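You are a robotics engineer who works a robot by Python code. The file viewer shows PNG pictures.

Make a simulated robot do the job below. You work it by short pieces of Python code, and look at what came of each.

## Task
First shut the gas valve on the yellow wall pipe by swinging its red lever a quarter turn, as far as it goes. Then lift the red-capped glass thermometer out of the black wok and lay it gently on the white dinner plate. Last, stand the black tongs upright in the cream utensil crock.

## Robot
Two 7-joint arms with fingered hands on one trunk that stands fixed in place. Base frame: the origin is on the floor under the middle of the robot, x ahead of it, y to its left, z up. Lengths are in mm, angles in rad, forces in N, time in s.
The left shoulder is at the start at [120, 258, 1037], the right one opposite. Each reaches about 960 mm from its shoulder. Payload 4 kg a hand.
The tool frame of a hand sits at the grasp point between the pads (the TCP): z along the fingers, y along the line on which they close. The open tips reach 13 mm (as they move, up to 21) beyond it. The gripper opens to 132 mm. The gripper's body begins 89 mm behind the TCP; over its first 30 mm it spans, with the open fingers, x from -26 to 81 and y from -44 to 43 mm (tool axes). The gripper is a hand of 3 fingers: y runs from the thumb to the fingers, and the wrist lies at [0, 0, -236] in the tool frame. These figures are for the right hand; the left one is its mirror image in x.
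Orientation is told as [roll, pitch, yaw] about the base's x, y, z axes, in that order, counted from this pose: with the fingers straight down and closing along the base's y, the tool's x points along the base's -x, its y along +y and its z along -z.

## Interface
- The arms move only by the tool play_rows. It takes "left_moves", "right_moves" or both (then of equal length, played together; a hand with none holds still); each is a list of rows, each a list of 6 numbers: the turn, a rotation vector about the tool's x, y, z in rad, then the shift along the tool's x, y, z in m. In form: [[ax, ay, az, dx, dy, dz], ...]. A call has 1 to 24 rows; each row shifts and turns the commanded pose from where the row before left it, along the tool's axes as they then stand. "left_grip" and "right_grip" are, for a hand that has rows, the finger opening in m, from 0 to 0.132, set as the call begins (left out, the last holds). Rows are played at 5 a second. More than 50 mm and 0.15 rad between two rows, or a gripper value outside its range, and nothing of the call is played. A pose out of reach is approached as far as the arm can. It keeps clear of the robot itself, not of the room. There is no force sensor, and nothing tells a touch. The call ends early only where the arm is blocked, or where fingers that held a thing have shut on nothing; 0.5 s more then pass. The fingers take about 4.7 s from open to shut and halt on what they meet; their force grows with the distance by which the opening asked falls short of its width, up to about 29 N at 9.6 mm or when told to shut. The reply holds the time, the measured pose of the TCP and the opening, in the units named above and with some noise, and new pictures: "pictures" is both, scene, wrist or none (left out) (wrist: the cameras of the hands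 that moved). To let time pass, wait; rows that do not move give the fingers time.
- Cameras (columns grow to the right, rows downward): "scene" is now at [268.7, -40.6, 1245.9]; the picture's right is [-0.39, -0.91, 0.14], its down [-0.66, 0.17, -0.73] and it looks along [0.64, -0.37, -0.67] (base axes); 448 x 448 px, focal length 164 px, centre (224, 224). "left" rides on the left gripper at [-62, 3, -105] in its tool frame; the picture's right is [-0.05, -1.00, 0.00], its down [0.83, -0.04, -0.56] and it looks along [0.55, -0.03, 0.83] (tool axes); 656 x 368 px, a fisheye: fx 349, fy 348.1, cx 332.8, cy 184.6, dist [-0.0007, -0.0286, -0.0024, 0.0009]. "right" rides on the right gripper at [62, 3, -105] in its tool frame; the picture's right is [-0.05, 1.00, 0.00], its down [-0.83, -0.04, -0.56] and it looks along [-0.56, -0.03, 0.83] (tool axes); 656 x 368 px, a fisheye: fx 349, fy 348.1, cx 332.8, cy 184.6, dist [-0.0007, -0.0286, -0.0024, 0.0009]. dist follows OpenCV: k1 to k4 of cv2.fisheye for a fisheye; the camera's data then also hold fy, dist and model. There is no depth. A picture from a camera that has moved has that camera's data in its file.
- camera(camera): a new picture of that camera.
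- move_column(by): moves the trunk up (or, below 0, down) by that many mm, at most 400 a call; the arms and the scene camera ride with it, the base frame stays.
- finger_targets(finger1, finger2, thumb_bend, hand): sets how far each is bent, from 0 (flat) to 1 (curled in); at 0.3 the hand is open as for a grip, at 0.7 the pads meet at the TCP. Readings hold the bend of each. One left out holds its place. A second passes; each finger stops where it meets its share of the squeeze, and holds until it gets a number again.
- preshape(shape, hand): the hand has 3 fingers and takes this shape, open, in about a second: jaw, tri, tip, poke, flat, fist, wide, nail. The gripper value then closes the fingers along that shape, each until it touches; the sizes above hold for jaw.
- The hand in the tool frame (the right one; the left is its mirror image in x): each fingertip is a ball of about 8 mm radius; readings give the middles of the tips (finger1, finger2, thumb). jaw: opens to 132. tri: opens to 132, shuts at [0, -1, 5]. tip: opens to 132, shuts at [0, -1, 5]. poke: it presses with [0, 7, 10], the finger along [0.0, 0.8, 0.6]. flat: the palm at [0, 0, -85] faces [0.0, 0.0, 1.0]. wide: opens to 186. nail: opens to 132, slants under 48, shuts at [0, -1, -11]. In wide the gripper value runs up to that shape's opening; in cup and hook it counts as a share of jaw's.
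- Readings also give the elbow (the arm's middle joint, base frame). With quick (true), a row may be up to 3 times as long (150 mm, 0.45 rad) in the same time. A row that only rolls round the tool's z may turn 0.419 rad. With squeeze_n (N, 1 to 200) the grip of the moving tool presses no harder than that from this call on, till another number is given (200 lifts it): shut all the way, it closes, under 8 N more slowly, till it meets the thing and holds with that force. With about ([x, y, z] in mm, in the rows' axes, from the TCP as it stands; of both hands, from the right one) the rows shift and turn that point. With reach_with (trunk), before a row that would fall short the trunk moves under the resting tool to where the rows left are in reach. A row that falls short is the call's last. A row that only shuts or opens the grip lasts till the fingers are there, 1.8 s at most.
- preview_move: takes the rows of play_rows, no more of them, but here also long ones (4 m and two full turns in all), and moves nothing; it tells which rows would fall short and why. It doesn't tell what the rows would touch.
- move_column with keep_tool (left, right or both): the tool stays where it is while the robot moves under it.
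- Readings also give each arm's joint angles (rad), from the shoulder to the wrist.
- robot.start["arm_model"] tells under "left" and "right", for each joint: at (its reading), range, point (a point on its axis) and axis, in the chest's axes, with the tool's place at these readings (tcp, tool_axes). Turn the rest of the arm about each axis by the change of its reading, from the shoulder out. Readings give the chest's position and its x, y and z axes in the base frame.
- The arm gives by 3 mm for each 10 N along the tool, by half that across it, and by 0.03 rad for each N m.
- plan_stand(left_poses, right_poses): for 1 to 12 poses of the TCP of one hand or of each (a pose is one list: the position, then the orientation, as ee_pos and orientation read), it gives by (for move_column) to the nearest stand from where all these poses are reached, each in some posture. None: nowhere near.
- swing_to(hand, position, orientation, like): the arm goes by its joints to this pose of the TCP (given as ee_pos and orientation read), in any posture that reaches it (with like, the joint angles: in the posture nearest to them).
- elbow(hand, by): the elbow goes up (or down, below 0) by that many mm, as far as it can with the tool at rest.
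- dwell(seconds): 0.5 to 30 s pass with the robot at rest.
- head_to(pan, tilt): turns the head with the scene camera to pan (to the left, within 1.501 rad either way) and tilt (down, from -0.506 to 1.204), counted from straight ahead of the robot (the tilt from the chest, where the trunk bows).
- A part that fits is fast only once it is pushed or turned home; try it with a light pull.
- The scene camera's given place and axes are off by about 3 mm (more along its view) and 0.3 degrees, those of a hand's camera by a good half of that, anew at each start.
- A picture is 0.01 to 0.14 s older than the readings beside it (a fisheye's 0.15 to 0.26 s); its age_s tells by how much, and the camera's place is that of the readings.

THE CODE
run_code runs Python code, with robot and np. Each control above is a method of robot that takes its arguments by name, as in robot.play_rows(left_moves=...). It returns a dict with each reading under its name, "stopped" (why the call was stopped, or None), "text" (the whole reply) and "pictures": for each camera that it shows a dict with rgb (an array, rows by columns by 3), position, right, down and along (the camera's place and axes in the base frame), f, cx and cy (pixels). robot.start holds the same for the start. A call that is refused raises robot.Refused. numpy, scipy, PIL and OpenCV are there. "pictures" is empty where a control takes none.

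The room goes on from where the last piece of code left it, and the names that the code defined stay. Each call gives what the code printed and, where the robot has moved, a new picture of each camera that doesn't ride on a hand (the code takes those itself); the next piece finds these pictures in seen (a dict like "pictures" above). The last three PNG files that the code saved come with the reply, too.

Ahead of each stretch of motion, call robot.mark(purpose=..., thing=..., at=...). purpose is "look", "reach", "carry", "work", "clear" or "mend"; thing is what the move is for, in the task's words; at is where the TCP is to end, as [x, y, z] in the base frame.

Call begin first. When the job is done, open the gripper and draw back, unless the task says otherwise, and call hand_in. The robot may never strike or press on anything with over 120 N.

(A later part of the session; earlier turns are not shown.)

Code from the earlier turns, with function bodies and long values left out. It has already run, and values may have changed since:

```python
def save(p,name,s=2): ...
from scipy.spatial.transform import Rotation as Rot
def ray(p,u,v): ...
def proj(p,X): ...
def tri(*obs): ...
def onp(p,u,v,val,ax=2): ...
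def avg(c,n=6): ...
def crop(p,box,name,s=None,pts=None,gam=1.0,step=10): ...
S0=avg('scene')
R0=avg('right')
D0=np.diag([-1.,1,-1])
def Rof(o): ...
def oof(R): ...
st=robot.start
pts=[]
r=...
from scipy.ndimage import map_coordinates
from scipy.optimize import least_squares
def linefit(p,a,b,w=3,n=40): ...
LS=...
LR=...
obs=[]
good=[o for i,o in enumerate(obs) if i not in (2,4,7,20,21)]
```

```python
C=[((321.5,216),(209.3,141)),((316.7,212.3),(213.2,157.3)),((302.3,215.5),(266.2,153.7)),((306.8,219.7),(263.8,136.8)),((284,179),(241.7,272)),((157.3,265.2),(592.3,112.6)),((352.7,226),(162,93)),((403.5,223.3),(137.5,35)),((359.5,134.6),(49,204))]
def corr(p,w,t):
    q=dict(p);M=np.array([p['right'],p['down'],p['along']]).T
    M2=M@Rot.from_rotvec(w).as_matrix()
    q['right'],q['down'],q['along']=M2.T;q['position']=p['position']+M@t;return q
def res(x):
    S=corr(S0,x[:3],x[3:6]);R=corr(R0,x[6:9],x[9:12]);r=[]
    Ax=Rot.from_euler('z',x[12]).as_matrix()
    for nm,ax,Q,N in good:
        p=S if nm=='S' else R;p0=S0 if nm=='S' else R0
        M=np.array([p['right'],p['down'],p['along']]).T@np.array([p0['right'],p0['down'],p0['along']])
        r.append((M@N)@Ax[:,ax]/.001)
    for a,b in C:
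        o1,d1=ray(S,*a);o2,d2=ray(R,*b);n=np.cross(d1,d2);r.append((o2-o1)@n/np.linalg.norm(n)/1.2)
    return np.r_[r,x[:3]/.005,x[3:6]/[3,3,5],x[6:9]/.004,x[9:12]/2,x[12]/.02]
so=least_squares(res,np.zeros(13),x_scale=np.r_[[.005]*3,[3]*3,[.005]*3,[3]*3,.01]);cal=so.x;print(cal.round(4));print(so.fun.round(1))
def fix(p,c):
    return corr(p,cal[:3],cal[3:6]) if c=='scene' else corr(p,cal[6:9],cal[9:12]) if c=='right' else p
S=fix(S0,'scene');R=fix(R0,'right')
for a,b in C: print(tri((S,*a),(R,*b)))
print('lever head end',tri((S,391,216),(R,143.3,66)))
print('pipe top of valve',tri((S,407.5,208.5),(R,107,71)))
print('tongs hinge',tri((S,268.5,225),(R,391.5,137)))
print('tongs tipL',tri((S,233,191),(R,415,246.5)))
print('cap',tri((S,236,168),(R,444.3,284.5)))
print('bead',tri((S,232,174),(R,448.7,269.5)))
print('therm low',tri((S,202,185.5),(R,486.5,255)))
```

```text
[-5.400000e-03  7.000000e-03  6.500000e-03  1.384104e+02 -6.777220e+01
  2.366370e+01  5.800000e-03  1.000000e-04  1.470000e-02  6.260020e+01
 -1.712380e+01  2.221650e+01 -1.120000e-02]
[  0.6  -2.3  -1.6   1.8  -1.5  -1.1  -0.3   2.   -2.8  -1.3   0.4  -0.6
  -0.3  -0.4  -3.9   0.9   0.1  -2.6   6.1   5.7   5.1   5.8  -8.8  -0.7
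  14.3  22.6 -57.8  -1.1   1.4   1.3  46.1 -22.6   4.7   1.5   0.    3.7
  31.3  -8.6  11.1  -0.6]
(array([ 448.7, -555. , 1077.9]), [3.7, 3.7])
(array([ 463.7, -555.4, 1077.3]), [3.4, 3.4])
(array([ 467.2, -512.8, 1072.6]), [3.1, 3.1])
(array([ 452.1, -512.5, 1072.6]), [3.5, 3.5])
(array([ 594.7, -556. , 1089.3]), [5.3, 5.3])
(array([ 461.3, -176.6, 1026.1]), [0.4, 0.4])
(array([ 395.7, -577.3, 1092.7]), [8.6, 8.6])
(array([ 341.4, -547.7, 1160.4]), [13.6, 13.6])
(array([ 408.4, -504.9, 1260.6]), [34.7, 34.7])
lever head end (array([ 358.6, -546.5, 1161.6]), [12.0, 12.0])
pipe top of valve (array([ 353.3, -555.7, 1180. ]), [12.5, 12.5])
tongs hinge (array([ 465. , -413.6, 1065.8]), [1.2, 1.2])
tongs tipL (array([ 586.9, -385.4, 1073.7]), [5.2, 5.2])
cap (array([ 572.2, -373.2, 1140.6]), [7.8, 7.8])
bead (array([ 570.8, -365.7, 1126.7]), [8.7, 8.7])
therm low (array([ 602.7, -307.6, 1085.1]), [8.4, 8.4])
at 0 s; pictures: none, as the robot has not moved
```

```python
C[-1]=((420.7,156.5),(49,204))
so=least_squares(res,np.zeros(13),loss='soft_l1',x_scale=np.r_[[.005]*3,[3]*3,[.005]*3,[3]*3,.01]);cal=so.x;np.set_printoptions(suppress=True,precision=3,linewidth=160);print(cal.round(4).tolist());print(so.fun.round(1))
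S=fix(S0,'scene');R=fix(R0,'right')
for a,b in C: print(tri((S,*a),(R,*b)))
print('lever head end',tri((S,391,216),(R,143.3,66)))
print('pipe top of valve',tri((S,407.5,208.5),(R,107,71)))
print('tongs hinge',tri((S,268.5,225),(R,391.5,137)))
print('tongs tipL',tri((S,233,191),(R,415,246.5)))
print('cap',tri((S,236,168),(R,444.3,284.5)))
print('bead',tri((S,232,174),(R,448.7,269.5)))
print('therm low',tri((S,202,185.5),(R,486.5,255)))
print([proj(S,x) for x in pts])
```

```text
[-0.0057, 0.0008, 0.0002, 2.0556, 4.7572, -1.5047, 0.0003, -0.0011, 0.0012, 0.4831, 1.6667, 0.1835, -0.0008]
[ 0.9 -2.2 -0.9  0.6 -0.1 -0.4  0.6  1.5 -2.3 -1.4 -1.5  0.7  0.3 -0.4  0.1  0.2 -0.6  0.4 -3.3 -0.1  1.3 -1.2 -0.  -0.  -1.4  0.7  3.9 -1.1  0.2  0.   0.7
  1.6 -0.3  0.1 -0.3  0.3  0.2  0.8  0.1 -0. ]
(array([ 593. , -743.4,  818.6]), [2.0, 2.0])
(array([ 624.4, -744.4,  817.2]), [0.1, 0.1])
(array([ 621.5, -645. ,  820.8]), [0.8, 0.8])
(array([ 590.7, -644.1,  820.9]), [0.7, 0.7])
(array([ 891.2, -742.2,  847.1]), [0.0, 0.0])
(array([549.6, -21.8, 825. ]), [0.0, 0.0])
(array([ 486.5, -798.2,  842. ]), [0.8, 0.8])
(array([ 371.6, -737.7,  978.8]), [0.4, 0.4])
(array([ 484.1, -798.4, 1140. ]), [2.3, 2.3])
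lever head end (array([ 409.4, -739.3,  977.3]), [1.2, 1.2])
pipe top of valve (array([ 400.1, -770.2, 1009.5]), [0.6, 0.6])
tongs hinge (array([ 595.7, -433.8,  835.8]), [0.6, 0.6])
tongs tipL (array([ 820.8, -381.2,  856.5]), [2.2, 2.2])
cap (array([ 792.2, -356. ,  981.2]), [2.7, 2.7])
bead (array([ 787.2, -342.2,  956.6]), [0.2, 0.2])
therm low (array([ 830.6, -237.1,  891. ]), [0.1, 0.1])
[array([62.932, 69.218]), array([57.768, 72.387]), array([225.009,  92.66 ]), array([437.296, 123.677]), array([418.467, 119.581]), array([464.496, 125.353])]
at 0 s; pictures: none, as the robot has not moved
```

```python
print('tip',onp(S,427.5,238.8,-737,1),onp(S0,427.5,238.8,-733,1), onp(S,430.5,236.7,-737,1), onp(S,425,241,-737,1))
last=dict(robot.start)
cmd={h:(np.array(last[h+'_ee_pos'],float),Rof([0,0,0])) for h in['left','right']}
def unit(v): v=np.array(v,float);return v/np.linalg.norm(v)
def Rzy(z,y):
    z=unit(z);y=np.array(y,float);y=unit(y-z*(y@z));return np.array([np.cross(y,z),y,z]).T
def rv(v): return Rot.from_rotvec(v).as_matrix()
def rows_of(start,poses):
    p,Rm=start;out=[]
    for q,Q in poses:
        out.append(list(map(float,np.r_[Rot.from_matrix(Rm.T@Q).as_rotvec(),Rm.T@(q-p)/1000])));p,Rm=q,Q
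    return out
def path(start,ways,step=40,ang=.12,ease=True,n=None):
    # smooth path through waypoints
    from scipy.interpolate import PchipInterpolator
    from scipy.spatial.transform import Slerp
    W=[start]+[(np.array(q,float),Q) for q,Q in ways]
    d=[max(np.linalg.norm(b[0]-a[0])/step,Rot.from_matrix(a[1].T@b[1]).magnitude()/ang,1e-3) for a,b in zip(W,W[1:])]
    s=np.r_[0,np.cumsum(d)]
    f=PchipInterpolator(s,np.array([w[0] for w in W]));g=Slerp(s,Rot.from_matrix([w[1] for w in W]))
    if n is None: n=int(np.ceil(s[-1]))+(1 if ease else 0)
    w=np.ones(n)
    if ease and n>=3: w[0]=w[-1]=.5
    t=np.cumsum(w)/w.sum()*s[-1];t[-1]=s[-1]
    return [(f(x),g(x).as_matrix()) for x in t]
def show(r,h):
    print('stopped',r['stopped'],'t',r['clock'],'pos',r[h+'_ee_pos'],'ori',r[h+'_orientation'],'w',r[h+'_grip_width'])
    e=np.array(r[h+'_ee_pos'])-cmd[h][0];w=Rot.from_matrix(Rof(r[h+'_orientation'])@cmd[h][1].T).as_rotvec()
    print('  err',e.round(1),w.round(3),'q',r[h+'_joint angles'],'elbow',r[h+'_elbow'],'tips',r[h+'_fingertips'])
def play(h,poses,grip=None,**kw):
    global last
    for i in range(0,len(poses),24):
        ch=poses[i:i+24];a={h+'_moves':rows_of(cmd[h],ch)}
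        if grip is not None and i==0:a[h+'_grip']=grip
        r=robot.play_rows(**a,**kw);cmd[h]=ch[-1];last=r;show(r,h)
        if r['stopped']: print(r['text']);break
    return r
def prev(h,poses):
    if len(poses)>24:
        poses=[poses[i] for i in np.linspace(0,len(poses)-1,24).round().astype(int)]
    r=robot.preview_move(**{h+'_moves':rows_of(cmd[h],poses)});print(r['text']);return r
piv=np.array([399.,-738,980])
Rv=Rzy([0,-1,0],[0,0,-1])
G=piv+[-90,0,0]
def arc(p0,R0_,piv,a0,a1,n): return [(piv+rv([0,a,0])@(p0-piv),rv([0,a,0])@R0_) for a in np.linspace(a0,a1,n+1)[1:]]
pre=(G+[15,75,10],Rv)
for sg in(1,-1):
    A=arc(G,Rv,piv,0,sg*1.6,4);print(A[-1][0])
    r=prev('right',[pre,(G,Rv)]+A)
print(r.keys())
```

```text
tip [ 306.5 -737.   977.4] [ 313.6 -733.   982.6] [ 306.6 -737.   986.2] [ 305.5 -737.   968.9]
[ 401.628 -738.    1069.962]
every row is in reach
right fingertips at the last pose, as now bent (base frame): [[326.0, -742.0, 1085.0], [326.0, -742.0, 1061.0], [475.0, -741.0, 1069.0]]
[ 401.628 -738.     890.038]
right hand would fall short: row 5, 6 (row 5: joint 5, 7 at its end (1 is at the shoulder); short by 30.0 mm and 0.332 rad; another posture of the arm reaches the last pose; with reach_with the robot looks for a place from which the rows are in reach)
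right fingertips at the last pose, as now bent (base frame): [[474.0, -742.0, 882.0], [473.0, -742.0, 906.0], [325.0, -741.0, 889.0]]
dict_keys(['stopped', 'text', 'right hand would fall short', 'right fingertips at the last pose, as now bent (base frame)', 'pictures'])
at 0 s; pictures: scene
```

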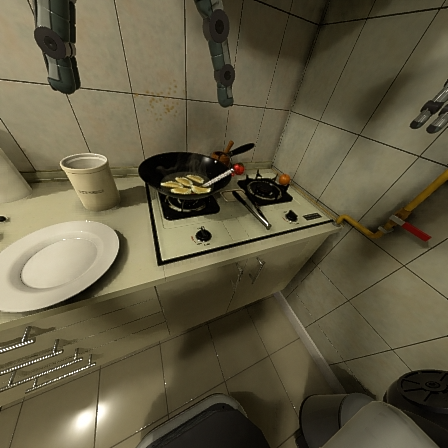

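```python
AM=robot.start['arm_model']
def fk(h,q,chest=None,full=False):
    m=AM[h];Rm=np.eye(3);t=np.zeros(3);J=[]
    for i in range(7):
        a=unit(m['axis'][i]);p=np.array(m['point'][i]);Ri=rv(a*(q[i]-m['at'][i]))
        J.append(Rm@p+t);t=Rm@(p-Ri@p)+t;Rm=Rm@Ri
    cp,ca=chest or (np.array(last['chest position']),np.array(last['chest axes']).T)
    P_=cp+ca@(Rm@np.array(m['tcp'])+t);Q=ca@Rm@np.array(m['tool_axes']).T
    return (P_,Q,[cp+ca@j for j in J]) if full else (P_,Q)
print(fk('right',last['right_joint angles'],full=True))
def ik(h,p,Q,q0,w=.02,chest=None):
    lo,hi=np.array(AM[h]['range']).T;q0=np.clip(q0,lo+1e-3,hi-1e-3)
    def f(q):
        a,B=fk(h,q,chest);return np.r_[(a-p)/200,Rot.from_matrix(B@Q.T).as_rotvec(),w*(q-q0)]
    s=least_squares(f,q0,bounds=(lo,hi),max_nfev=60);return s.x,np.linalg.norm(s.fun[:3])*200,np.linalg.norm(s.fun[3:6])
def sim(h,poses,q=None,every=3):
    q=np.array(last[h+'_joint angles']) if q is None else q
    for i,(p,Q) in enumerate(poses):
        q,e,a=ik(h,p,Q,q)
        if i%every==0 or i==len(poses)-1: print(i,p.round(),q.round(2),round(e,1),round(a,3),'elb',fk(h,q,full=True)[2][3].round())
    return q
piv=np.array([399.,-738,979]);G=piv+[-70,0,0]
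q1=sim('right',path(cmd['right'],[(G+[15,75,10],Rv),(G,Rv)]))
sim('right',arc(G,Rv,piv,0,1.6,8),q1);sim('right',arc(G,Rv,piv,0,-1.6,8),q1)
```

```text
(array([ 399.445, -518.227, 1238.77 ]), array([[-1.   ,  0.001,  0.003],
       [ 0.001,  1.   , -0.001],
       [-0.003, -0.001, -1.   ]]), [array([ 119.422, -185.183, 1037.057]), array([ 119.347, -258.683, 1037.038]), array([  96.064, -323.842, 1111.828]), array([  72.11 , -477.938, 1294.023]), array([ 161.186, -523.886, 1365.753]), array([ 398.61 , -518.104, 1475.176]), array([ 398.846, -518.07 , 1420.131])])
0 [ 405. -520. 1222.] [ 0.66  2.45 -0.09  1.37 -0.82  1.96  1.33] 0.0 0.0 elb [  69. -478. 1293.]
3 [ 396. -530. 1145.] [ 0.8   2.48 -0.17  1.76 -1.08  1.75  1.47] 0.0 0.0 elb [  31. -471. 1289.]
6 [ 384. -554. 1082.] [ 0.83  2.55 -0.25  2.06 -1.37  1.59  1.67] 0.0 0.0 elb [  17. -456. 1296.]
9 [ 369. -590. 1034.] [ 0.74  2.57 -0.32  2.29 -1.74  1.54  1.96] 0.0 0.0 elb [  37. -452. 1306.]
12 [ 352. -637. 1000.] [ 0.51  2.55 -0.42  2.39 -2.14  1.65  2.31] 0.0 0.0 elb [ 102. -460. 1312.]
15 [ 333. -717.  981.] [ 0.37  2.51 -0.63  2.31 -2.43  1.62  2.47] 0.0 0.0 elb [ 136. -474. 1301.]
16 [ 329. -738.  979.] [ 0.38  2.51 -0.68  2.28 -2.47  1.57  2.47] 0.0 0.0 elb [ 134. -476. 1300.]
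0 [ 330. -738.  993.] [ 0.37  2.57 -0.68  2.27 -2.43  1.52  2.27] 0.0 0.0 elb [ 136. -460. 1312.]
3 [ 350. -738. 1029.] [ 0.48  2.57 -0.63  2.24 -2.4   1.52  1.52] 0.0 0.0 elb [ 108. -459. 1313.]
6 [ 387. -738. 1048.] [ 0.41  2.57 -0.53  2.14 -2.33  1.51  0.85] 0.0 0.0 elb [ 126. -457. 1315.]
7 [ 401. -738. 1049.] [ 0.37  2.57 -0.49  2.1  -2.31  1.51  0.65] 0.0 0.0 elb [ 140. -456. 1314.]
0 [ 330. -738.  965.] [ 0.41  2.43 -0.69  2.27 -2.52  1.62  2.65] 0.0 0.0 elb [ 128. -496. 1282.]
3 [ 350. -738.  929.] [ 0.7   2.11 -0.82  2.24 -2.77  1.81  3.  ] 0.0 0.0 elb [  85. -562. 1190.]
6 [ 387. -738.  910.] [ 1.65  1.94 -1.37  2.19 -2.86  1.82  3.  ] 16.3 0.227 elb [  32. -587. 1067.]
7 [ 401. -738.  909.] [ 2.01  1.96 -1.58  2.19 -2.86  1.77  3.  ] 22.3 0.314 elb [  19. -584. 1027.]
at 0 s; pictures: none, as the robot has not moved
```

```python
Rv=Rzy([0,-1,0],[0,0,1])
look=np.array([375.,-640,990])
def ease(n):
    w=np.ones(n);w[0]=w[-1]=.5;return np.cumsum(w)/w.sum()
for sg in(1,-1):
    p0,Q0=cmd['right']
    ps=[(p0+(look-p0)*np.array([t,t**2,1-(1-t)**1.5]),rv([-np.pi/2*t,0,0])@Q0@rv([0,0,sg*np.pi*t])) for t in np.linspace(0,1,25)[1:]]
    print(sg);q1=sim('right',ps,every=4)
    if sg==-1:
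        prev('right',ps);print(np.linalg.norm(np.array(rows_of(cmd['right'],ps))[:,:3],axis=1).max())
        q2=sim('right',[(G,Rv)],q1)
        for s2 in(1,-1):
            sim('right',arc(G,Rv,piv,0,s2*1.6,8),q2,8);prev('right',ps[1::2]+[(G,Rv)]+arc(G,Rv,piv,0,s2*1.6,8))
```

```text
1
0 [ 405. -520. 1221.] [ 0.66  2.47 -0.12  1.38 -0.8   1.94  1.45] 0.0 0.0 elb [  66. -472. 1298.]
4 [ 400. -525. 1163.] [ 0.76  2.57 -0.21  1.68 -0.95  1.73  2.05] 0.0 0.0 elb [  33. -449. 1307.]
8 [ 394. -537. 1111.] [ 0.8   2.57 -0.22  1.93 -1.2   1.62  2.74] 0.0 0.0 elb [  23. -449. 1303.]
12 [ 389. -555. 1066.] [ 0.92  2.57 -0.36  2.04 -1.34  1.48  3.  ] 28.9 0.316 elb [  -9. -453. 1286.]
16 [ 384. -580. 1029.] [ 2.97  2.18 -1.85  2.51 -2.78  2.01  3.  ] 54.3 0.332 elb [  44. -555.  886.]
20 [ 379. -612. 1001.] [ 2.97  2.36 -1.79  2.51 -2.86  1.83  3.  ] 74.2 0.591 elb [  17. -520.  844.]
23 [ 375. -640.  990.] [ 2.97  2.57 -1.68  2.51 -2.73  1.46  3.  ] 73.7 0.841 elb [ -10. -470.  802.]
-1
0 [ 405. -520. 1221.] [ 0.66  2.43 -0.07  1.38 -0.85  1.97  1.22] 0.0 0.0 elb [  69. -482. 1290.]
4 [ 400. -525. 1163.] [ 0.77  2.37 -0.06  1.67 -1.11  1.88  0.84] 0.0 0.0 elb [  47. -497. 1270.]
8 [ 394. -537. 1111.] [ 0.83  2.34 -0.1   1.92 -1.36  1.81  0.45] 0.0 0.0 elb [  37. -505. 1258.]
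12 [ 389. -555. 1066.] [ 0.81  2.37 -0.16  2.13 -1.59  1.75  0.09] 0.0 0.0 elb [  39. -500. 1264.]
16 [ 384. -580. 1029.] [ 0.68  2.44 -0.23  2.28 -1.82  1.69 -0.21] 0.0 0.0 elb [  63. -483. 1288.]
20 [ 379. -612. 1001.] [ 0.42  2.54 -0.28  2.35 -2.04  1.68 -0.45] 0.0 0.0 elb [ 127. -459. 1313.]
23 [ 375. -640.  990.] [ 0.21  2.57 -0.33  2.33 -2.2   1.75 -0.64] 0.0 0.0 elb [ 186. -452. 1310.]
every row is in reach
right fingertips at the last pose, as now bent (base frame): [[385.0, -644.0, 1065.0], [361.0, -644.0, 1065.0], [373.0, -643.0, 916.0]]
0.14632940066752187
0 [ 329. -738.  979.] [ 0.3   2.57 -0.67  2.27 -2.42  1.52 -0.6 ] 0.0 0.0 elb [ 156. -460. 1310.]
0 [ 330. -738.  993.] [ 0.37  2.57 -0.68  2.27 -2.43  1.52 -0.87] 0.0 0.0 elb [ 136. -460. 1312.]
7 [ 401. -738. 1049.] [ 0.37  2.57 -0.49  2.1  -2.31  1.51 -2.49] 0.0 0.0 elb [ 140. -456. 1314.]
every row is in reach
right fingertips at the last pose, as now bent (base frame): [[473.0, -742.0, 1036.0], [474.0, -742.0, 1060.0], [324.0, -741.0, 1053.0]]
0 [ 330. -738.  965.] [ 0.32  2.49 -0.67  2.27 -2.47  1.58 -0.43] 0.0 0.0 elb [ 149. -482. 1294.]
7 [ 401. -738.  909.] [ 0.51  1.97 -0.61  2.11 -2.8   1.86  0.61] 0.0 0.0 elb [ 125. -579. 1155.]
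every row is in reach
right fingertips at the last pose, as now bent (base frame): [[325.0, -742.0, 920.0], [326.0, -742.0, 896.0], [474.0, -741.0, 913.0]]
at 0 s; pictures: scene
```

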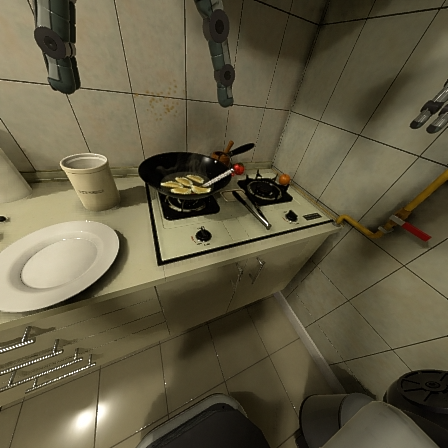

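```python
robot.mark(purpose='reach',thing='red lever of the gas valve',at=look.tolist())
r=play('right',ps,grip=0.06)
R1=fix(avg('right'),'right')
crop(R1,(0,0,656,368),'a.png',s=2,pts=[piv,G,[306,-737,978]],gam=.7,step=20)
```

```text
stopped None t 6.1 pos [372.7, -637.5, 991.5] ori [1.565, 0.0, -3.141] w 59.7
  err [-2.3  2.5  1.5] [0.006 0.    0.001] q [0.339, 2.436, -0.347, 2.367, -2.297, 1.854, -0.747] elbow [152.3, -486.1, 1290.5] tips [[12.0, 37.8, 5.4], [-11.7, 38.1, 4.3], [0.0, -39.4, 3.5]]
at 6 s; pictures: scene, a.png
```

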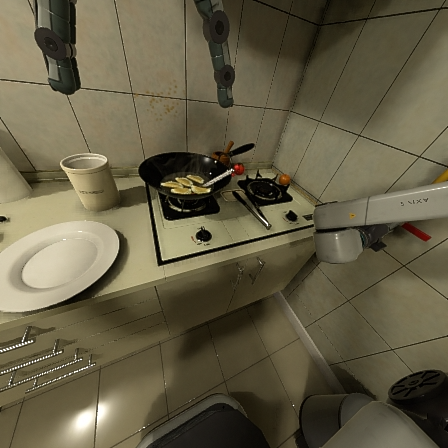

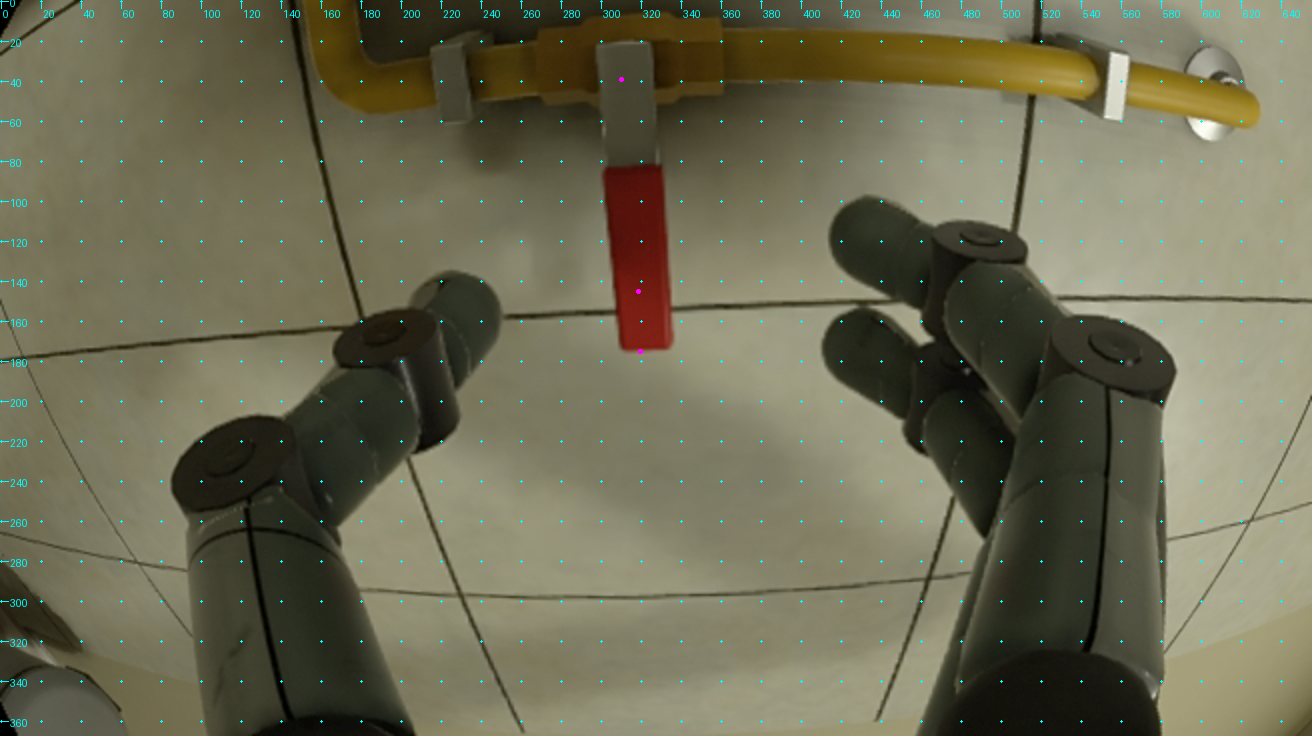

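```python
crop(R1,(250,0,380,100),'a.png',gam=.6)
crop(R,(100,20,170,90),'b.png',gam=.55)
print('red start',tri((R1,315.3,82.3),(R,138,34.5)),tri((R1,315.3,82.3),(S,403.5,223.3)))
print('head end top corner',tri((R1,324,19.5),(R,140.8,67.5)),'bottom',tri((R1,298,21),(R,146.3,64.3)))
for uv in[(311,20),(315.3,82.3),(322,174),(309,174),(335,173)]: print(onp(R1,*uv,-736,1))
for uv in[(361,29),(268,32),(440,28)]: print(onp(R1,*uv,-768,1))
```

```text
red start (array([ 372. , -736.3,  980. ]), [0.5, 0.5]) (array([ 371.6, -737.9,  979.4]), [0.7, 0.7])
head end top corner (array([ 410.1, -736.7,  987.6]), [0.3, 0.3]) bottom (array([ 410.3, -737.2,  972.8]), [0.2, 0.2])
[ 410.7 -736.   980.4]
[ 372.6 -736.   980.2]
[ 307.7 -736.   979.8]
[ 308.1 -736.   970.9]
[ 308.  -736.   988.7]
[ 399.3 -768.  1010.5]
[ 401.5 -768.   948.9]
[ 400.4 -768.  1064.2]
at 6 s; pictures: a.png, b.png
```

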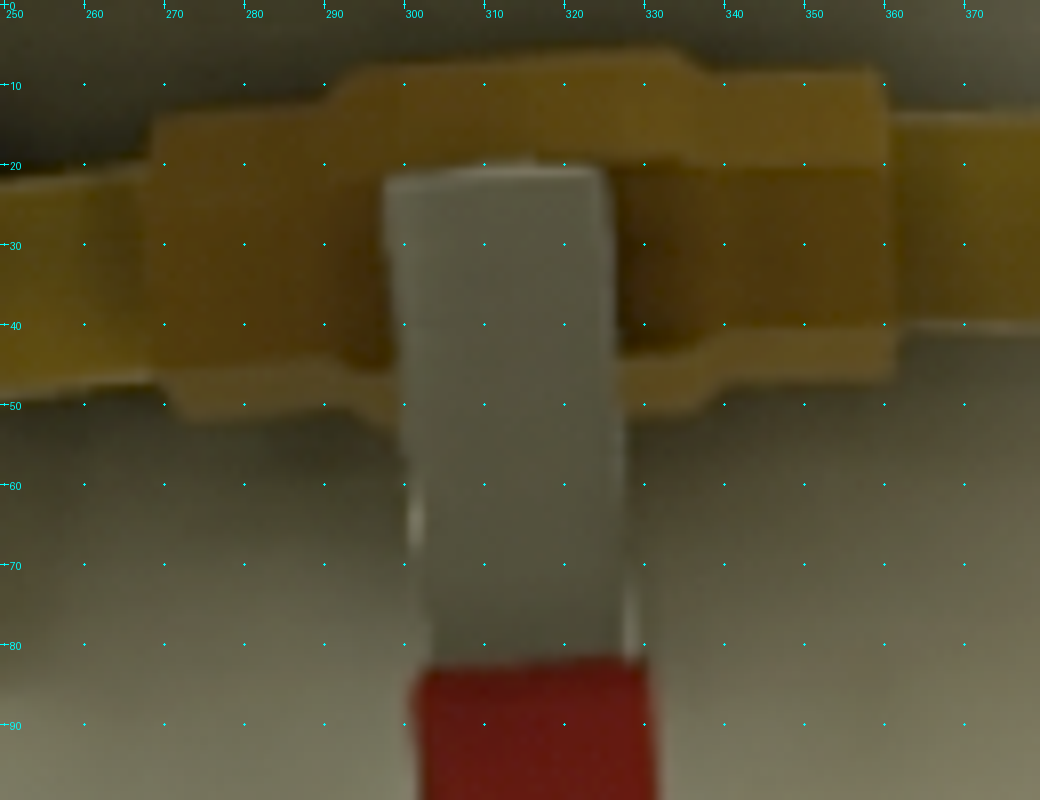

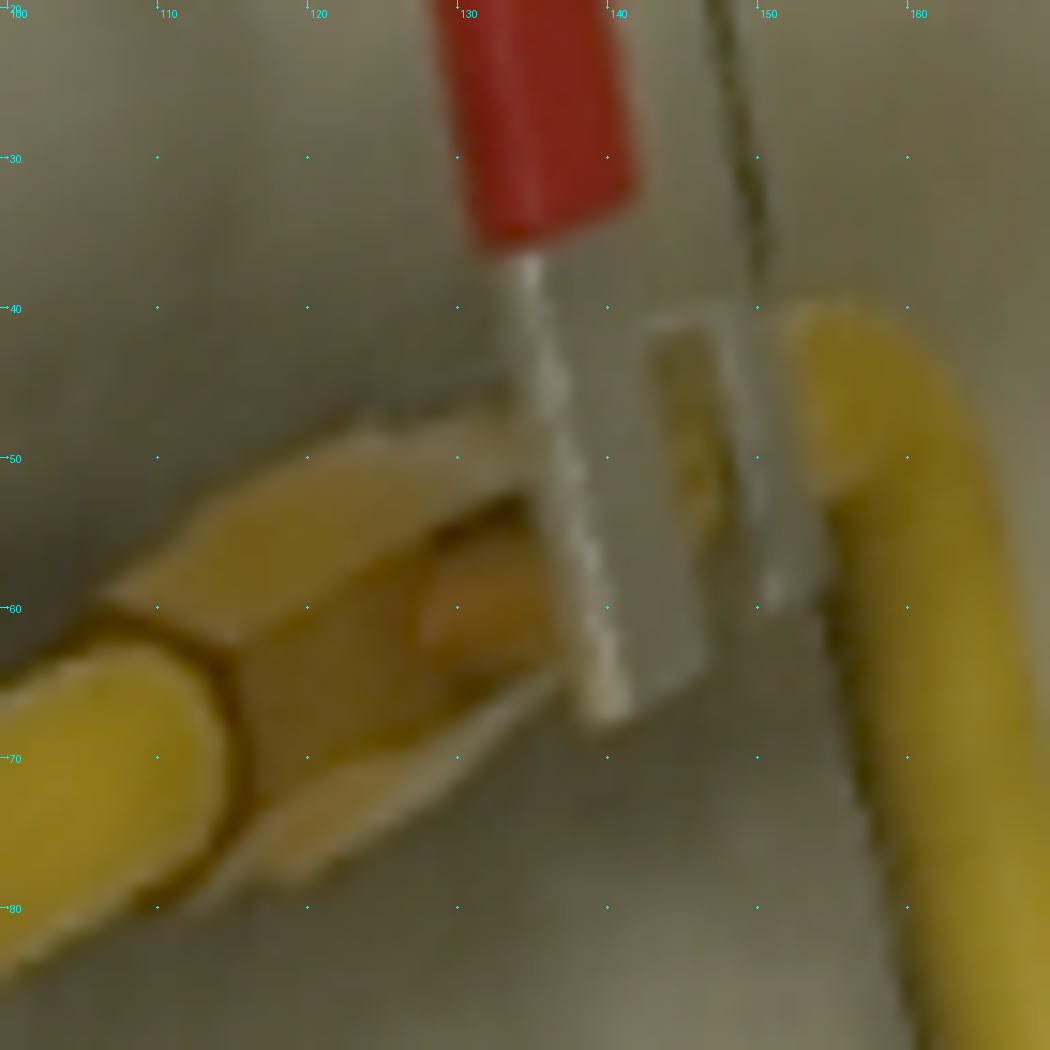

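```python
def sync(h,k=.5):
    Q=Rof(last[h+'_orientation']);w=Rot.from_matrix(Q@cmd[h][1].T).as_rotvec()
    cmd[h]=(np.array(last[h+'_ee_pos'],float),rv(k*w)@cmd[h][1])
sync('right')
piv=np.array([400.3,-736,980]);G=piv+[-68,0,0]
robot.mark(purpose='reach',thing='red lever of the gas valve',at=G.tolist())
r=play('right',path(cmd['right'],[(G+[5,30,0],Rv),(G,Rv)],step=20),grip=0.036)
R2=fix(avg('right',3),'right')
print(tri((R1,322,174),(R2,321,150)))
crop(R2,(0,0,656,368),'a.png',s=2,pts=[G,[308,-736,971],[308,-736,989]],gam=.7,step=20)
```

```text
stopped None t 8.0 pos [332.7, -738.8, 979.8] ori [1.573, -0.005, -3.143] w 35.2
  err [ 0.4 -2.8 -0.2] [-0.002  0.005 -0.001] q [0.473, 2.461, -0.709, 2.292, -2.513, 1.609, -0.74] elbow [110.6, -487.7, 1289.5] tips [[12.1, 25.2, 5.2], [-12.2, 25.6, 4.9], [0.3, -27.5, 4.1]]
(array([ 501.5, -424.5,  999.2]), [3.9, 3.9])
at 8 s; pictures: scene, a.png
```

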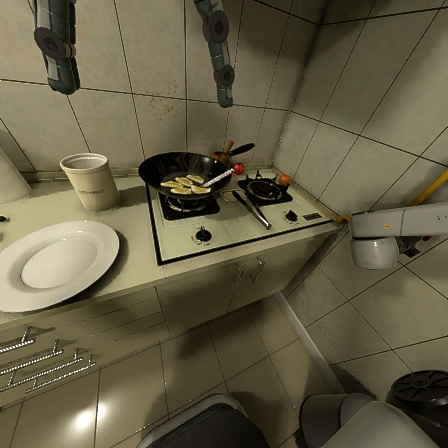

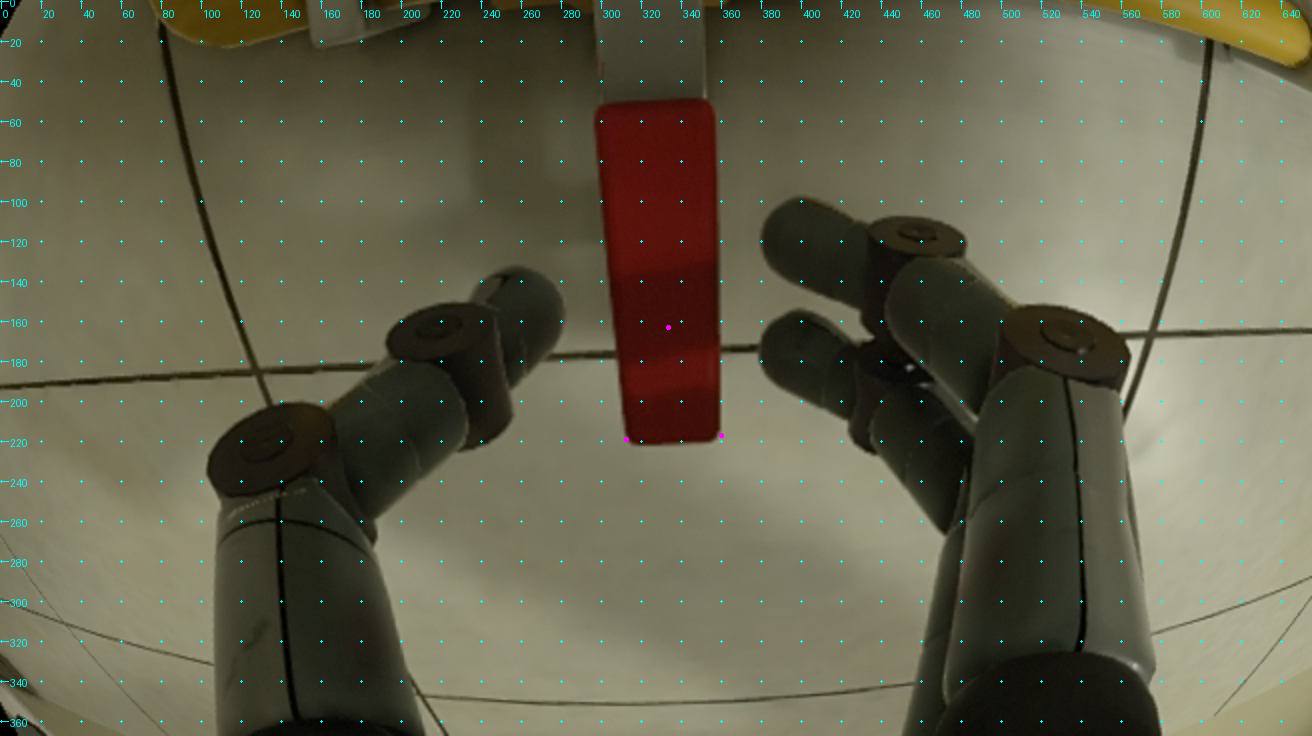

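```python
print(R1['position'],R2['position'],tri((R1,322,174),(R2,336,221)),tri((R,138,34.5),(R2,326,50)))
sync('right')
robot.mark(purpose='reach',thing='red lever of the gas valve',at=G.tolist())
r=play('right',[(G,Rv)]*5,grip=0.0,squeeze_n=20)
R3=fix(avg('right',2),'right');crop(R3,(0,0,656,368),'a.png',s=2,gam=.7,step=20)
robot.mark(purpose='work',thing='red lever of the gas valve',at=(piv+[0,0,-68]).tolist())
r=play('right',arc(G,Rv,piv,0,-.08,2))
R4=fix(avg('right',2),'right');crop(R4,(0,0,656,368),'b.png',s=2,pts=[[308,-736,971],[308,-736,989]],gam=.7,step=20)
```

```text
[ 432.988 -533.93   994.908] [ 391.89  -633.128  982.412] (array([ 310.1, -732. ,  980. ]), [0.1, 0.1]) (array([ 371.3, -736.2,  979.6]), [0.2, 0.2])
stopped None t 10.0 pos [333.2, -736.1, 979.4] ori [1.573, -0.005, -3.143] w 15.3
  err [ 0.9 -0.1 -0.6] [-0.002  0.005 -0.001] q [0.473, 2.461, -0.702, 2.299, -2.51, 1.616, -0.74] elbow [111.1, -487.5, 1286.4] tips [[12.2, 14.9, 4.1], [-11.7, 15.3, 5.0], [-0.1, -15.0, 2.7]]
stopped None t 10.8 pos [331.7, -735.8, 977.5] ori [1.577, 0.077, -3.143] w 15.0
  err [-0.8  0.2  2.9] [-0.006  0.003 -0.002] q [0.489, 2.438, -0.707, 2.297, -2.527, 1.634, -0.672] elbow [106.5, -495.0, 1284.2] tips [[12.6, 15.8, 5.8], [-11.8, 17.3, 5.1], [0.6, -14.1, 2.8]]
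at 11 s; pictures: scene, a.png, b.png
```

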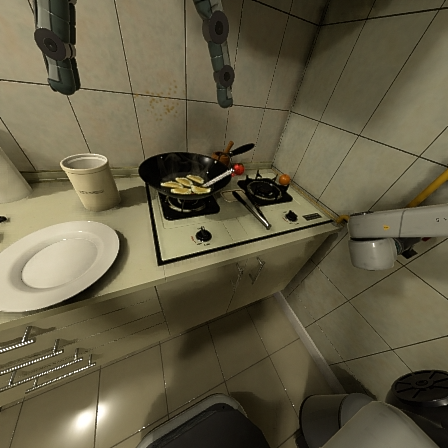

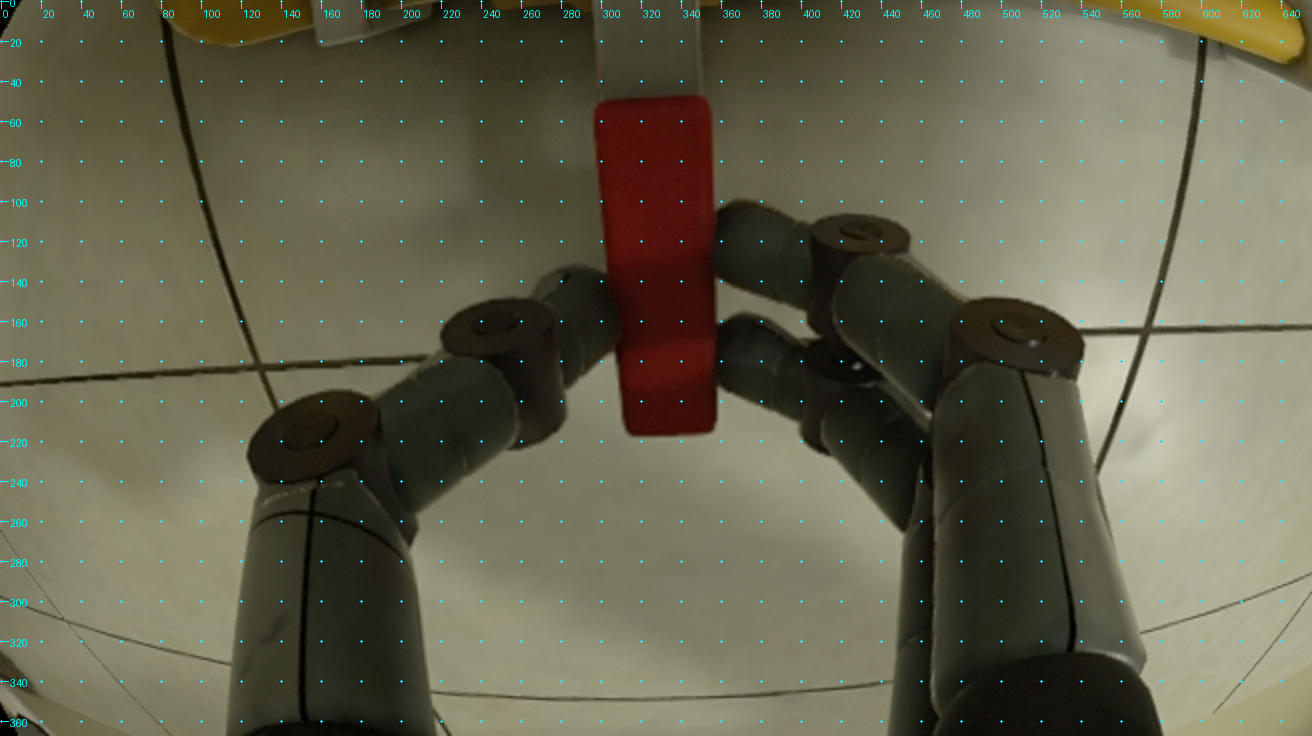

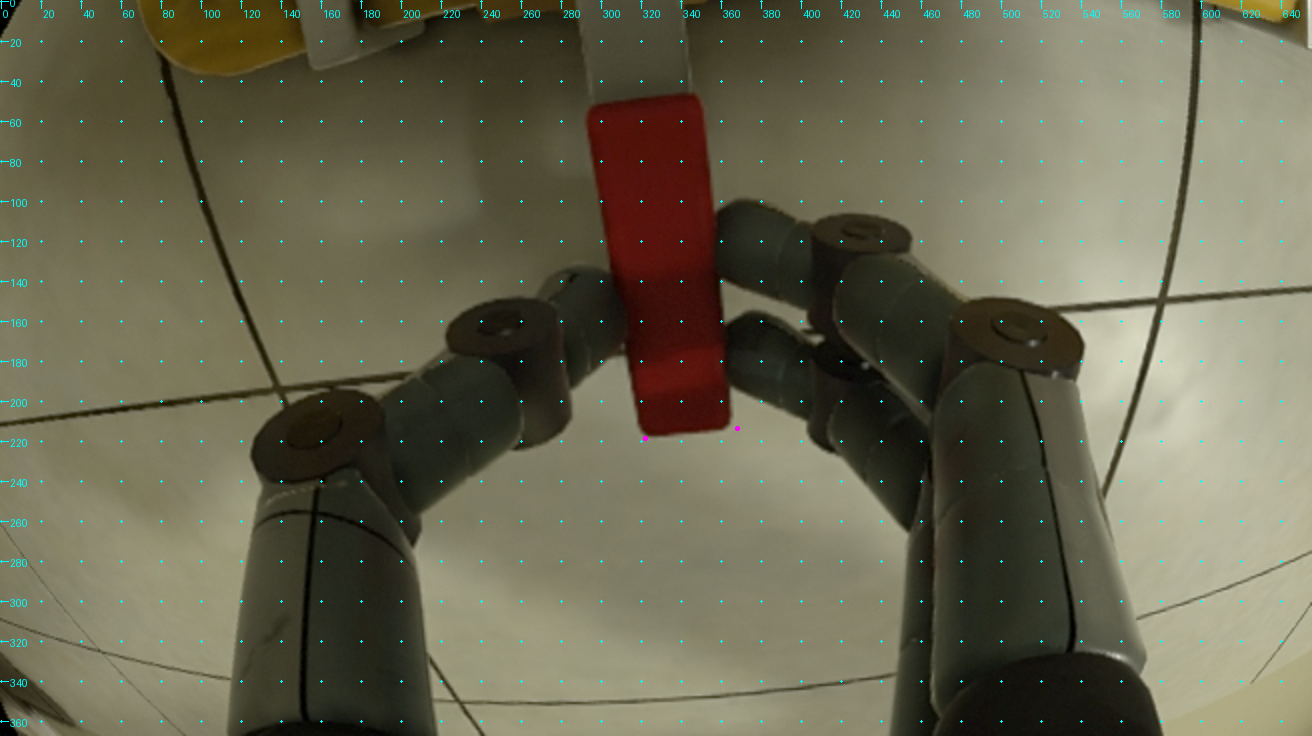

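```python
robot.mark(purpose='work',thing='red lever of the gas valve',at=(piv+[0,0,68]).tolist())
r=play('right',arc(G,Rv,piv,-.08,.10,3))
def lev(a): return [piv+rv([0,a,0])@np.array(v) for v in([-92,0,-9],[-92,0,9],[-28,0,-9],[-28,0,9])]
R5=fix(avg('right',2),'right');crop(R5,(0,0,656,368),'b.png',s=2,pts=lev(.1),gam=.7,step=20)
```

```text
stopped None t 11.8 pos [332.9, -735.8, 984.8] ori [1.567, -0.095, -3.139] w 14.7
  err [ 0.3  0.2 -2. ] [ 0.004 -0.005  0.002] q [0.525, 2.457, -0.71, 2.306, -2.513, 1.618, -0.873] elbow [96.2, -490.2, 1289.2] tips [[11.6, 14.7, 4.7], [-11.9, 14.1, 5.3], [0.1, -15.4, 4.4]]
at 12 s; pictures: scene, b.png
```

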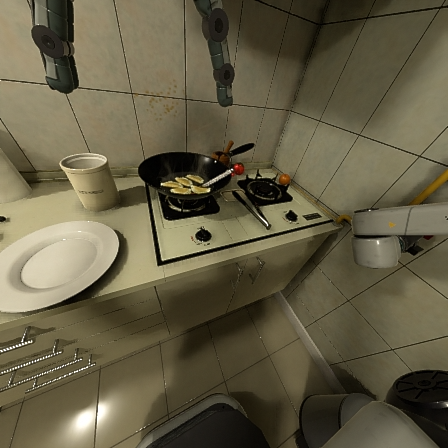

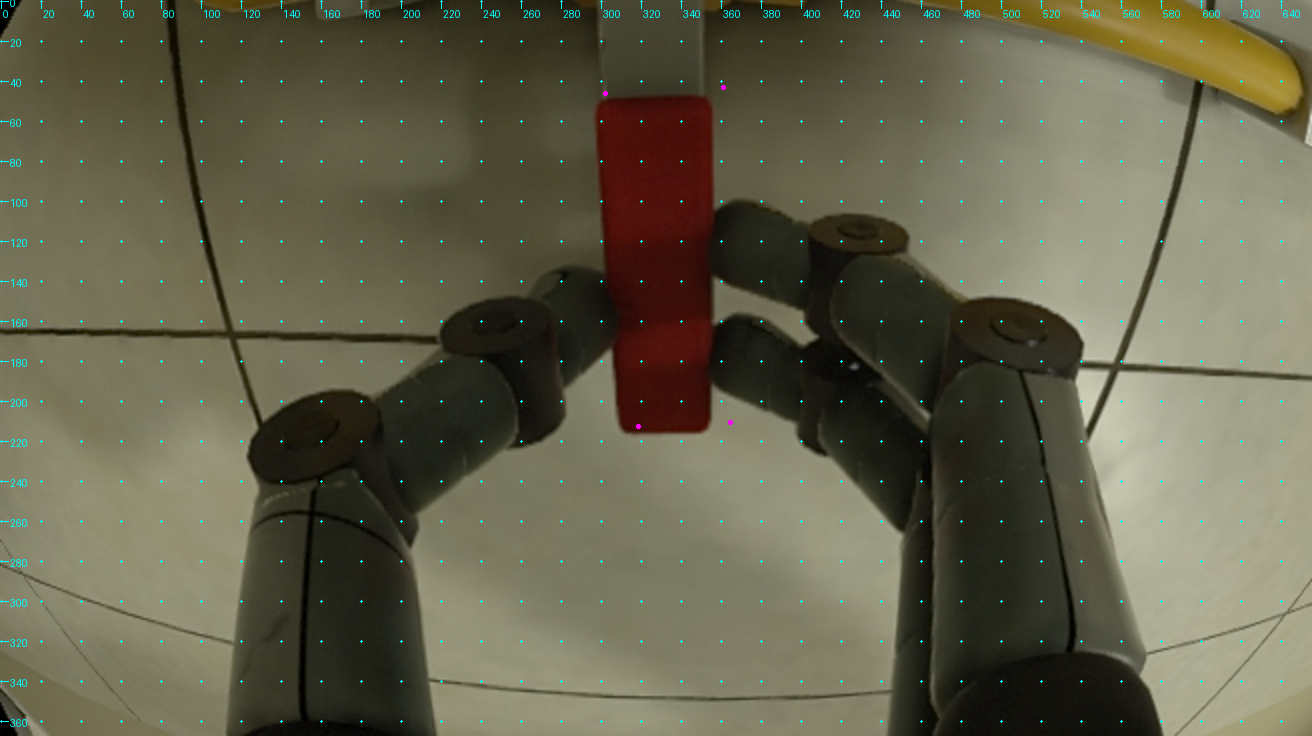

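```python
r=play('right',arc(G,Rv,piv,.10,1.45,12)+arc(G,Rv,piv,1.45,1.64,4))
R6=fix(avg('right',2),'right');crop(R6,(0,0,656,368),'b.png',s=2,pts=lev(np.pi/2),gam=.7,step=20)
```

```text
stopped None t 15.4 pos [401.4, -735.3, 1047.4] ori [-1.567, -1.503, -0.009] w 14.2
  err [-3.6  0.7 -0.4] [ 0.    -0.001 -0.005] q [0.515, 2.421, -0.487, 2.135, -2.412, 1.635, -2.653] elbow [102.9, -495.7, 1283.8] tips [[11.6, 14.7, 4.7], [-12.0, 12.9, 4.2], [0.0, -17.0, 3.8]]
at 15 s; pictures: scene, b.png
```

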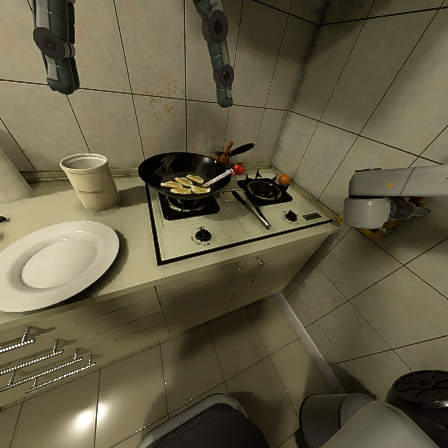

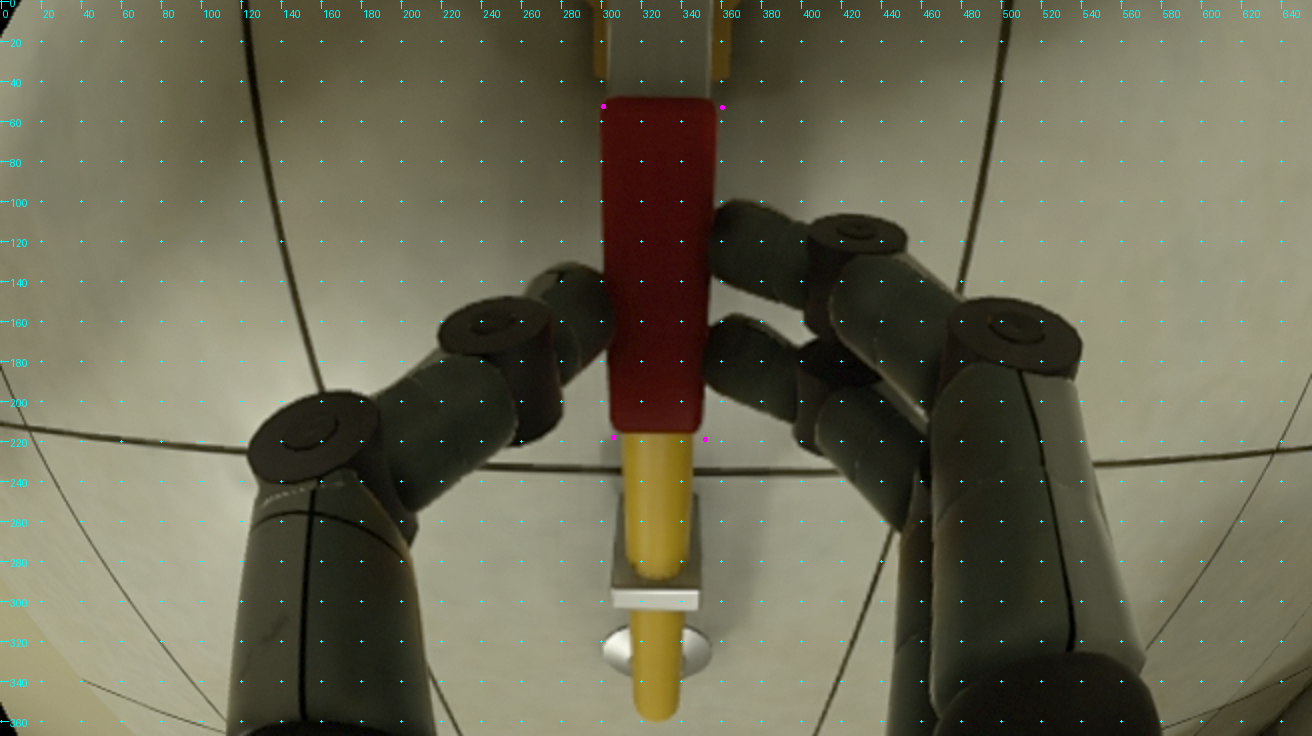

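```python
cap=np.array([792.,-356,981]);low=np.array([830.6,-237,891]);ax=unit(cap-low)
def thermR(ax,tilt):
    h=unit(np.cross([0,0,1],ax));up=np.cross(ax,h)
    z=-up*np.cos(tilt)+h*np.sin(tilt)
    return np.array([ax,np.cross(z,ax),z]).T
for tl in(.3,.45,.6):
    Rt=thermR(ax,tl);Gt=cap-45*ax;print(Rt,Gt,np.linalg.norm(Gt-236*Rt[:,2]-[120,-258,1037]))
Rt=thermR(ax,.5);pre=Gt-100*Rt[:,2]
def swingroll(Q0,Q1,t,turn=0):
    a=np.cross(Q0[:,2],Q1[:,2]);w=unit(a)*np.arctan2(np.linalg.norm(a),Q0[:,2]@Q1[:,2])
    ro=Rot.from_matrix((rv(w)@Q0).T@Q1).as_rotvec()[2]
    if turn and np.sign(ro)!=turn: ro+=turn*2*np.pi
    return rv(w*t)@Q0@rv([0,0,ro*t])
def bez(P_,t):
    P_=[np.array(p,float) for p in P_]
    while len(P_)>1:P_=[a*(1-t)+b*t for a,b in zip(P_,P_[1:])]
    return P_[0]
def mx(h,ps,s=None):
    a=np.array(rows_of(s or cmd[h],ps));return np.linalg.norm(a[:,:3],axis=1).max(),np.linalg.norm(a[:,3:],axis=1).max()
back=(np.array([403.,-690,1050]),cmd['right'][1])
psR=[(bez([back[0],[430,-580,1130],[660,-380,1160],pre],t),swingroll(back[1],Rt,t,1)) for t in ease(30)]
print(mx('right',psR,back))
q=sim('right',[back]+psR+[(Gt,Rt)]);prev('right',[back]+psR+[(Gt,Rt)])
RL=Rzy([.72,-.55,-.25],[.55,.72,0]);pL=np.array([470.,400,1090])
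psL=[(bez([cmd['left'][0],[490,200,1220],pL],t),swingroll(cmd['left'][1],RL,t)) for t in ease(30)]
sim('left',psL);prev('left',psL);print(mx('left',psL))
```

```text
[[-0.25  -0.962  0.109]
 [-0.772  0.131 -0.622]
 [ 0.584 -0.24  -0.776]] [ 803.271 -321.253  954.721] 670.4483823242542
[[-0.25  -0.935  0.251]
 [-0.772  0.036 -0.634]
 [ 0.584 -0.353 -0.731]] [ 803.271 -321.253  954.721] 636.3097473771429
[[-0.25  -0.887  0.388]
 [-0.772 -0.059 -0.633]
 [ 0.584 -0.458 -0.67 ]] [ 803.271 -321.253  954.721] 602.6305240553439
(np.float64(0.1282302952868271), np.float64(0.023080628879486472))
0 [ 403. -690. 1050.] [ 0.48  2.42 -0.38  2.2  -2.36  1.74 -2.64] 0.0 0.0 elb [ 114. -493. 1286.]
3 [ 414. -660. 1070.] [ 0.58  2.36 -0.29  2.22 -2.31  1.79 -2.47] 0.0 0.0 elb [  92. -506. 1272.]
6 [ 438. -619. 1089.] [ 0.59  2.25 -0.09  2.2  -2.25  1.89 -2.23] 0.0 0.0 elb [  98. -526. 1250.]
9 [ 471. -574. 1105.] [ 0.42  2.18  0.19  2.12 -2.17  1.98 -1.92] 0.0 0.0 elb [ 133. -534. 1240.]
12 [ 511. -527. 1114.] [ 0.2   2.23  0.46  2.   -2.06  2.   -1.53] 0.0 0.0 elb [ 179. -520. 1251.]
15 [ 556. -478. 1118.] [ 0.    2.33  0.65  1.86 -1.95  1.98 -1.13] 0.0 0.0 elb [ 225. -494. 1262.]
18 [ 603. -429. 1115.] [-0.16  2.44  0.79  1.69 -1.87  1.95 -0.74] 0.0 0.0 elb [ 270. -463. 1267.]
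21 [ 652. -381. 1104.] [-0.31  2.55  0.9   1.52 -1.81  1.9  -0.36] 0.0 0.0 elb [ 313. -429. 1262.]
24 [ 699. -335. 1085.] [-0.62  2.57  1.29  1.36 -2.02  2.01 -0.05] 0.6 0.004 elb [ 372. -419. 1203.]
27 [ 742. -291. 1057.] [-0.89  2.57  1.64  1.33 -2.23  2.01  0.28] 13.4 0.079 elb [ 403. -418. 1141.]
30 [ 773. -258. 1026.] [-0.96  2.57  1.68  1.33 -2.21  1.89  0.63] 25.8 0.147 elb [ 410. -418. 1121.]
31 [ 803. -321.  955.] [-1.1   2.57  1.7   1.2  -2.34  1.81  0.56] 11.5 0.067 elb [ 418. -418. 1082.]
right hand would fall short: row 20, 21, 22, 23, 24 (row 20: joint 2, 6 at its end (1 is at the shoulder); short by 47.0 mm and 0.244 rad; another posture of the arm reaches the last pose; with reach_with the robot looks for a place from which the rows are in reach)
right fingertips at the last pose, as now bent (base frame): [[787.0, -332.0, 952.0], [795.0, -313.0, 940.0], [820.0, -322.0, 958.0]]
0 [ 486.  -56. 1230.] [ 2.75  0.08 -1.65  0.97 -0.84  1.98 -0.55] 0.0 0.0 elb [ 349.  251. 1290.]
3 [ 487.   -2. 1226.] [ 2.75  0.32 -1.6   1.25 -0.91  1.87 -0.58] 0.0 0.0 elb [ 342.  332. 1286.]
6 [ 487.   51. 1219.] [ 2.75  0.54 -1.56  1.47 -0.97  1.77 -0.65] 0.0 0.0 elb [ 326.  403. 1267.]
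9 [ 486.  102. 1211.] [ 2.73  0.75 -1.52  1.65 -1.04  1.69 -0.73] 0.0 0.0 elb [ 302.  466. 1236.]
12 [ 485.  151. 1199.] [ 2.7   0.97 -1.48  1.81 -1.09  1.61 -0.85] 0.0 0.0 elb [ 270.  520. 1195.]
15 [ 483.  200. 1185.] [ 2.67  1.2  -1.45  1.94 -1.12  1.52 -1.  ] 0.0 0.0 elb [ 228.  562. 1145.]
18 [ 481.  247. 1168.] [ 2.63  1.44 -1.44  2.05 -1.13  1.41 -1.2 ] 0.0 0.0 elb [ 174.  589. 1091.]
21 [ 479.  292. 1149.] [ 2.6   1.68 -1.48  2.13 -1.11  1.29 -1.44] 0.0 0.0 elb [ 114.  598. 1037.]
24 [ 476.  336. 1127.] [ 2.6   1.91 -1.57  2.18 -1.06  1.17 -1.73] 0.0 0.0 elb [ 57. 588. 986.]
27 [ 472.  379. 1103.] [ 2.64  2.1  -1.71  2.18 -0.99  1.08 -2.04] 0.0 0.0 elb [ 14. 565. 937.]
29 [ 470.  400. 1090.] [ 2.68  2.19 -1.79  2.17 -0.96  1.06 -2.2 ] 0.0 0.0 elb [  1. 551. 914.]
every row is in reach
left fingertips at the last pose, as now bent (base frame): [[520.0, 456.0, 1101.0], [515.0, 460.0, 1078.0], [426.0, 340.0, 1090.0]]
(np.float64(0.05020225053677652), np.float64(0.018134931110827503))
at 15 s; pictures: scene
```

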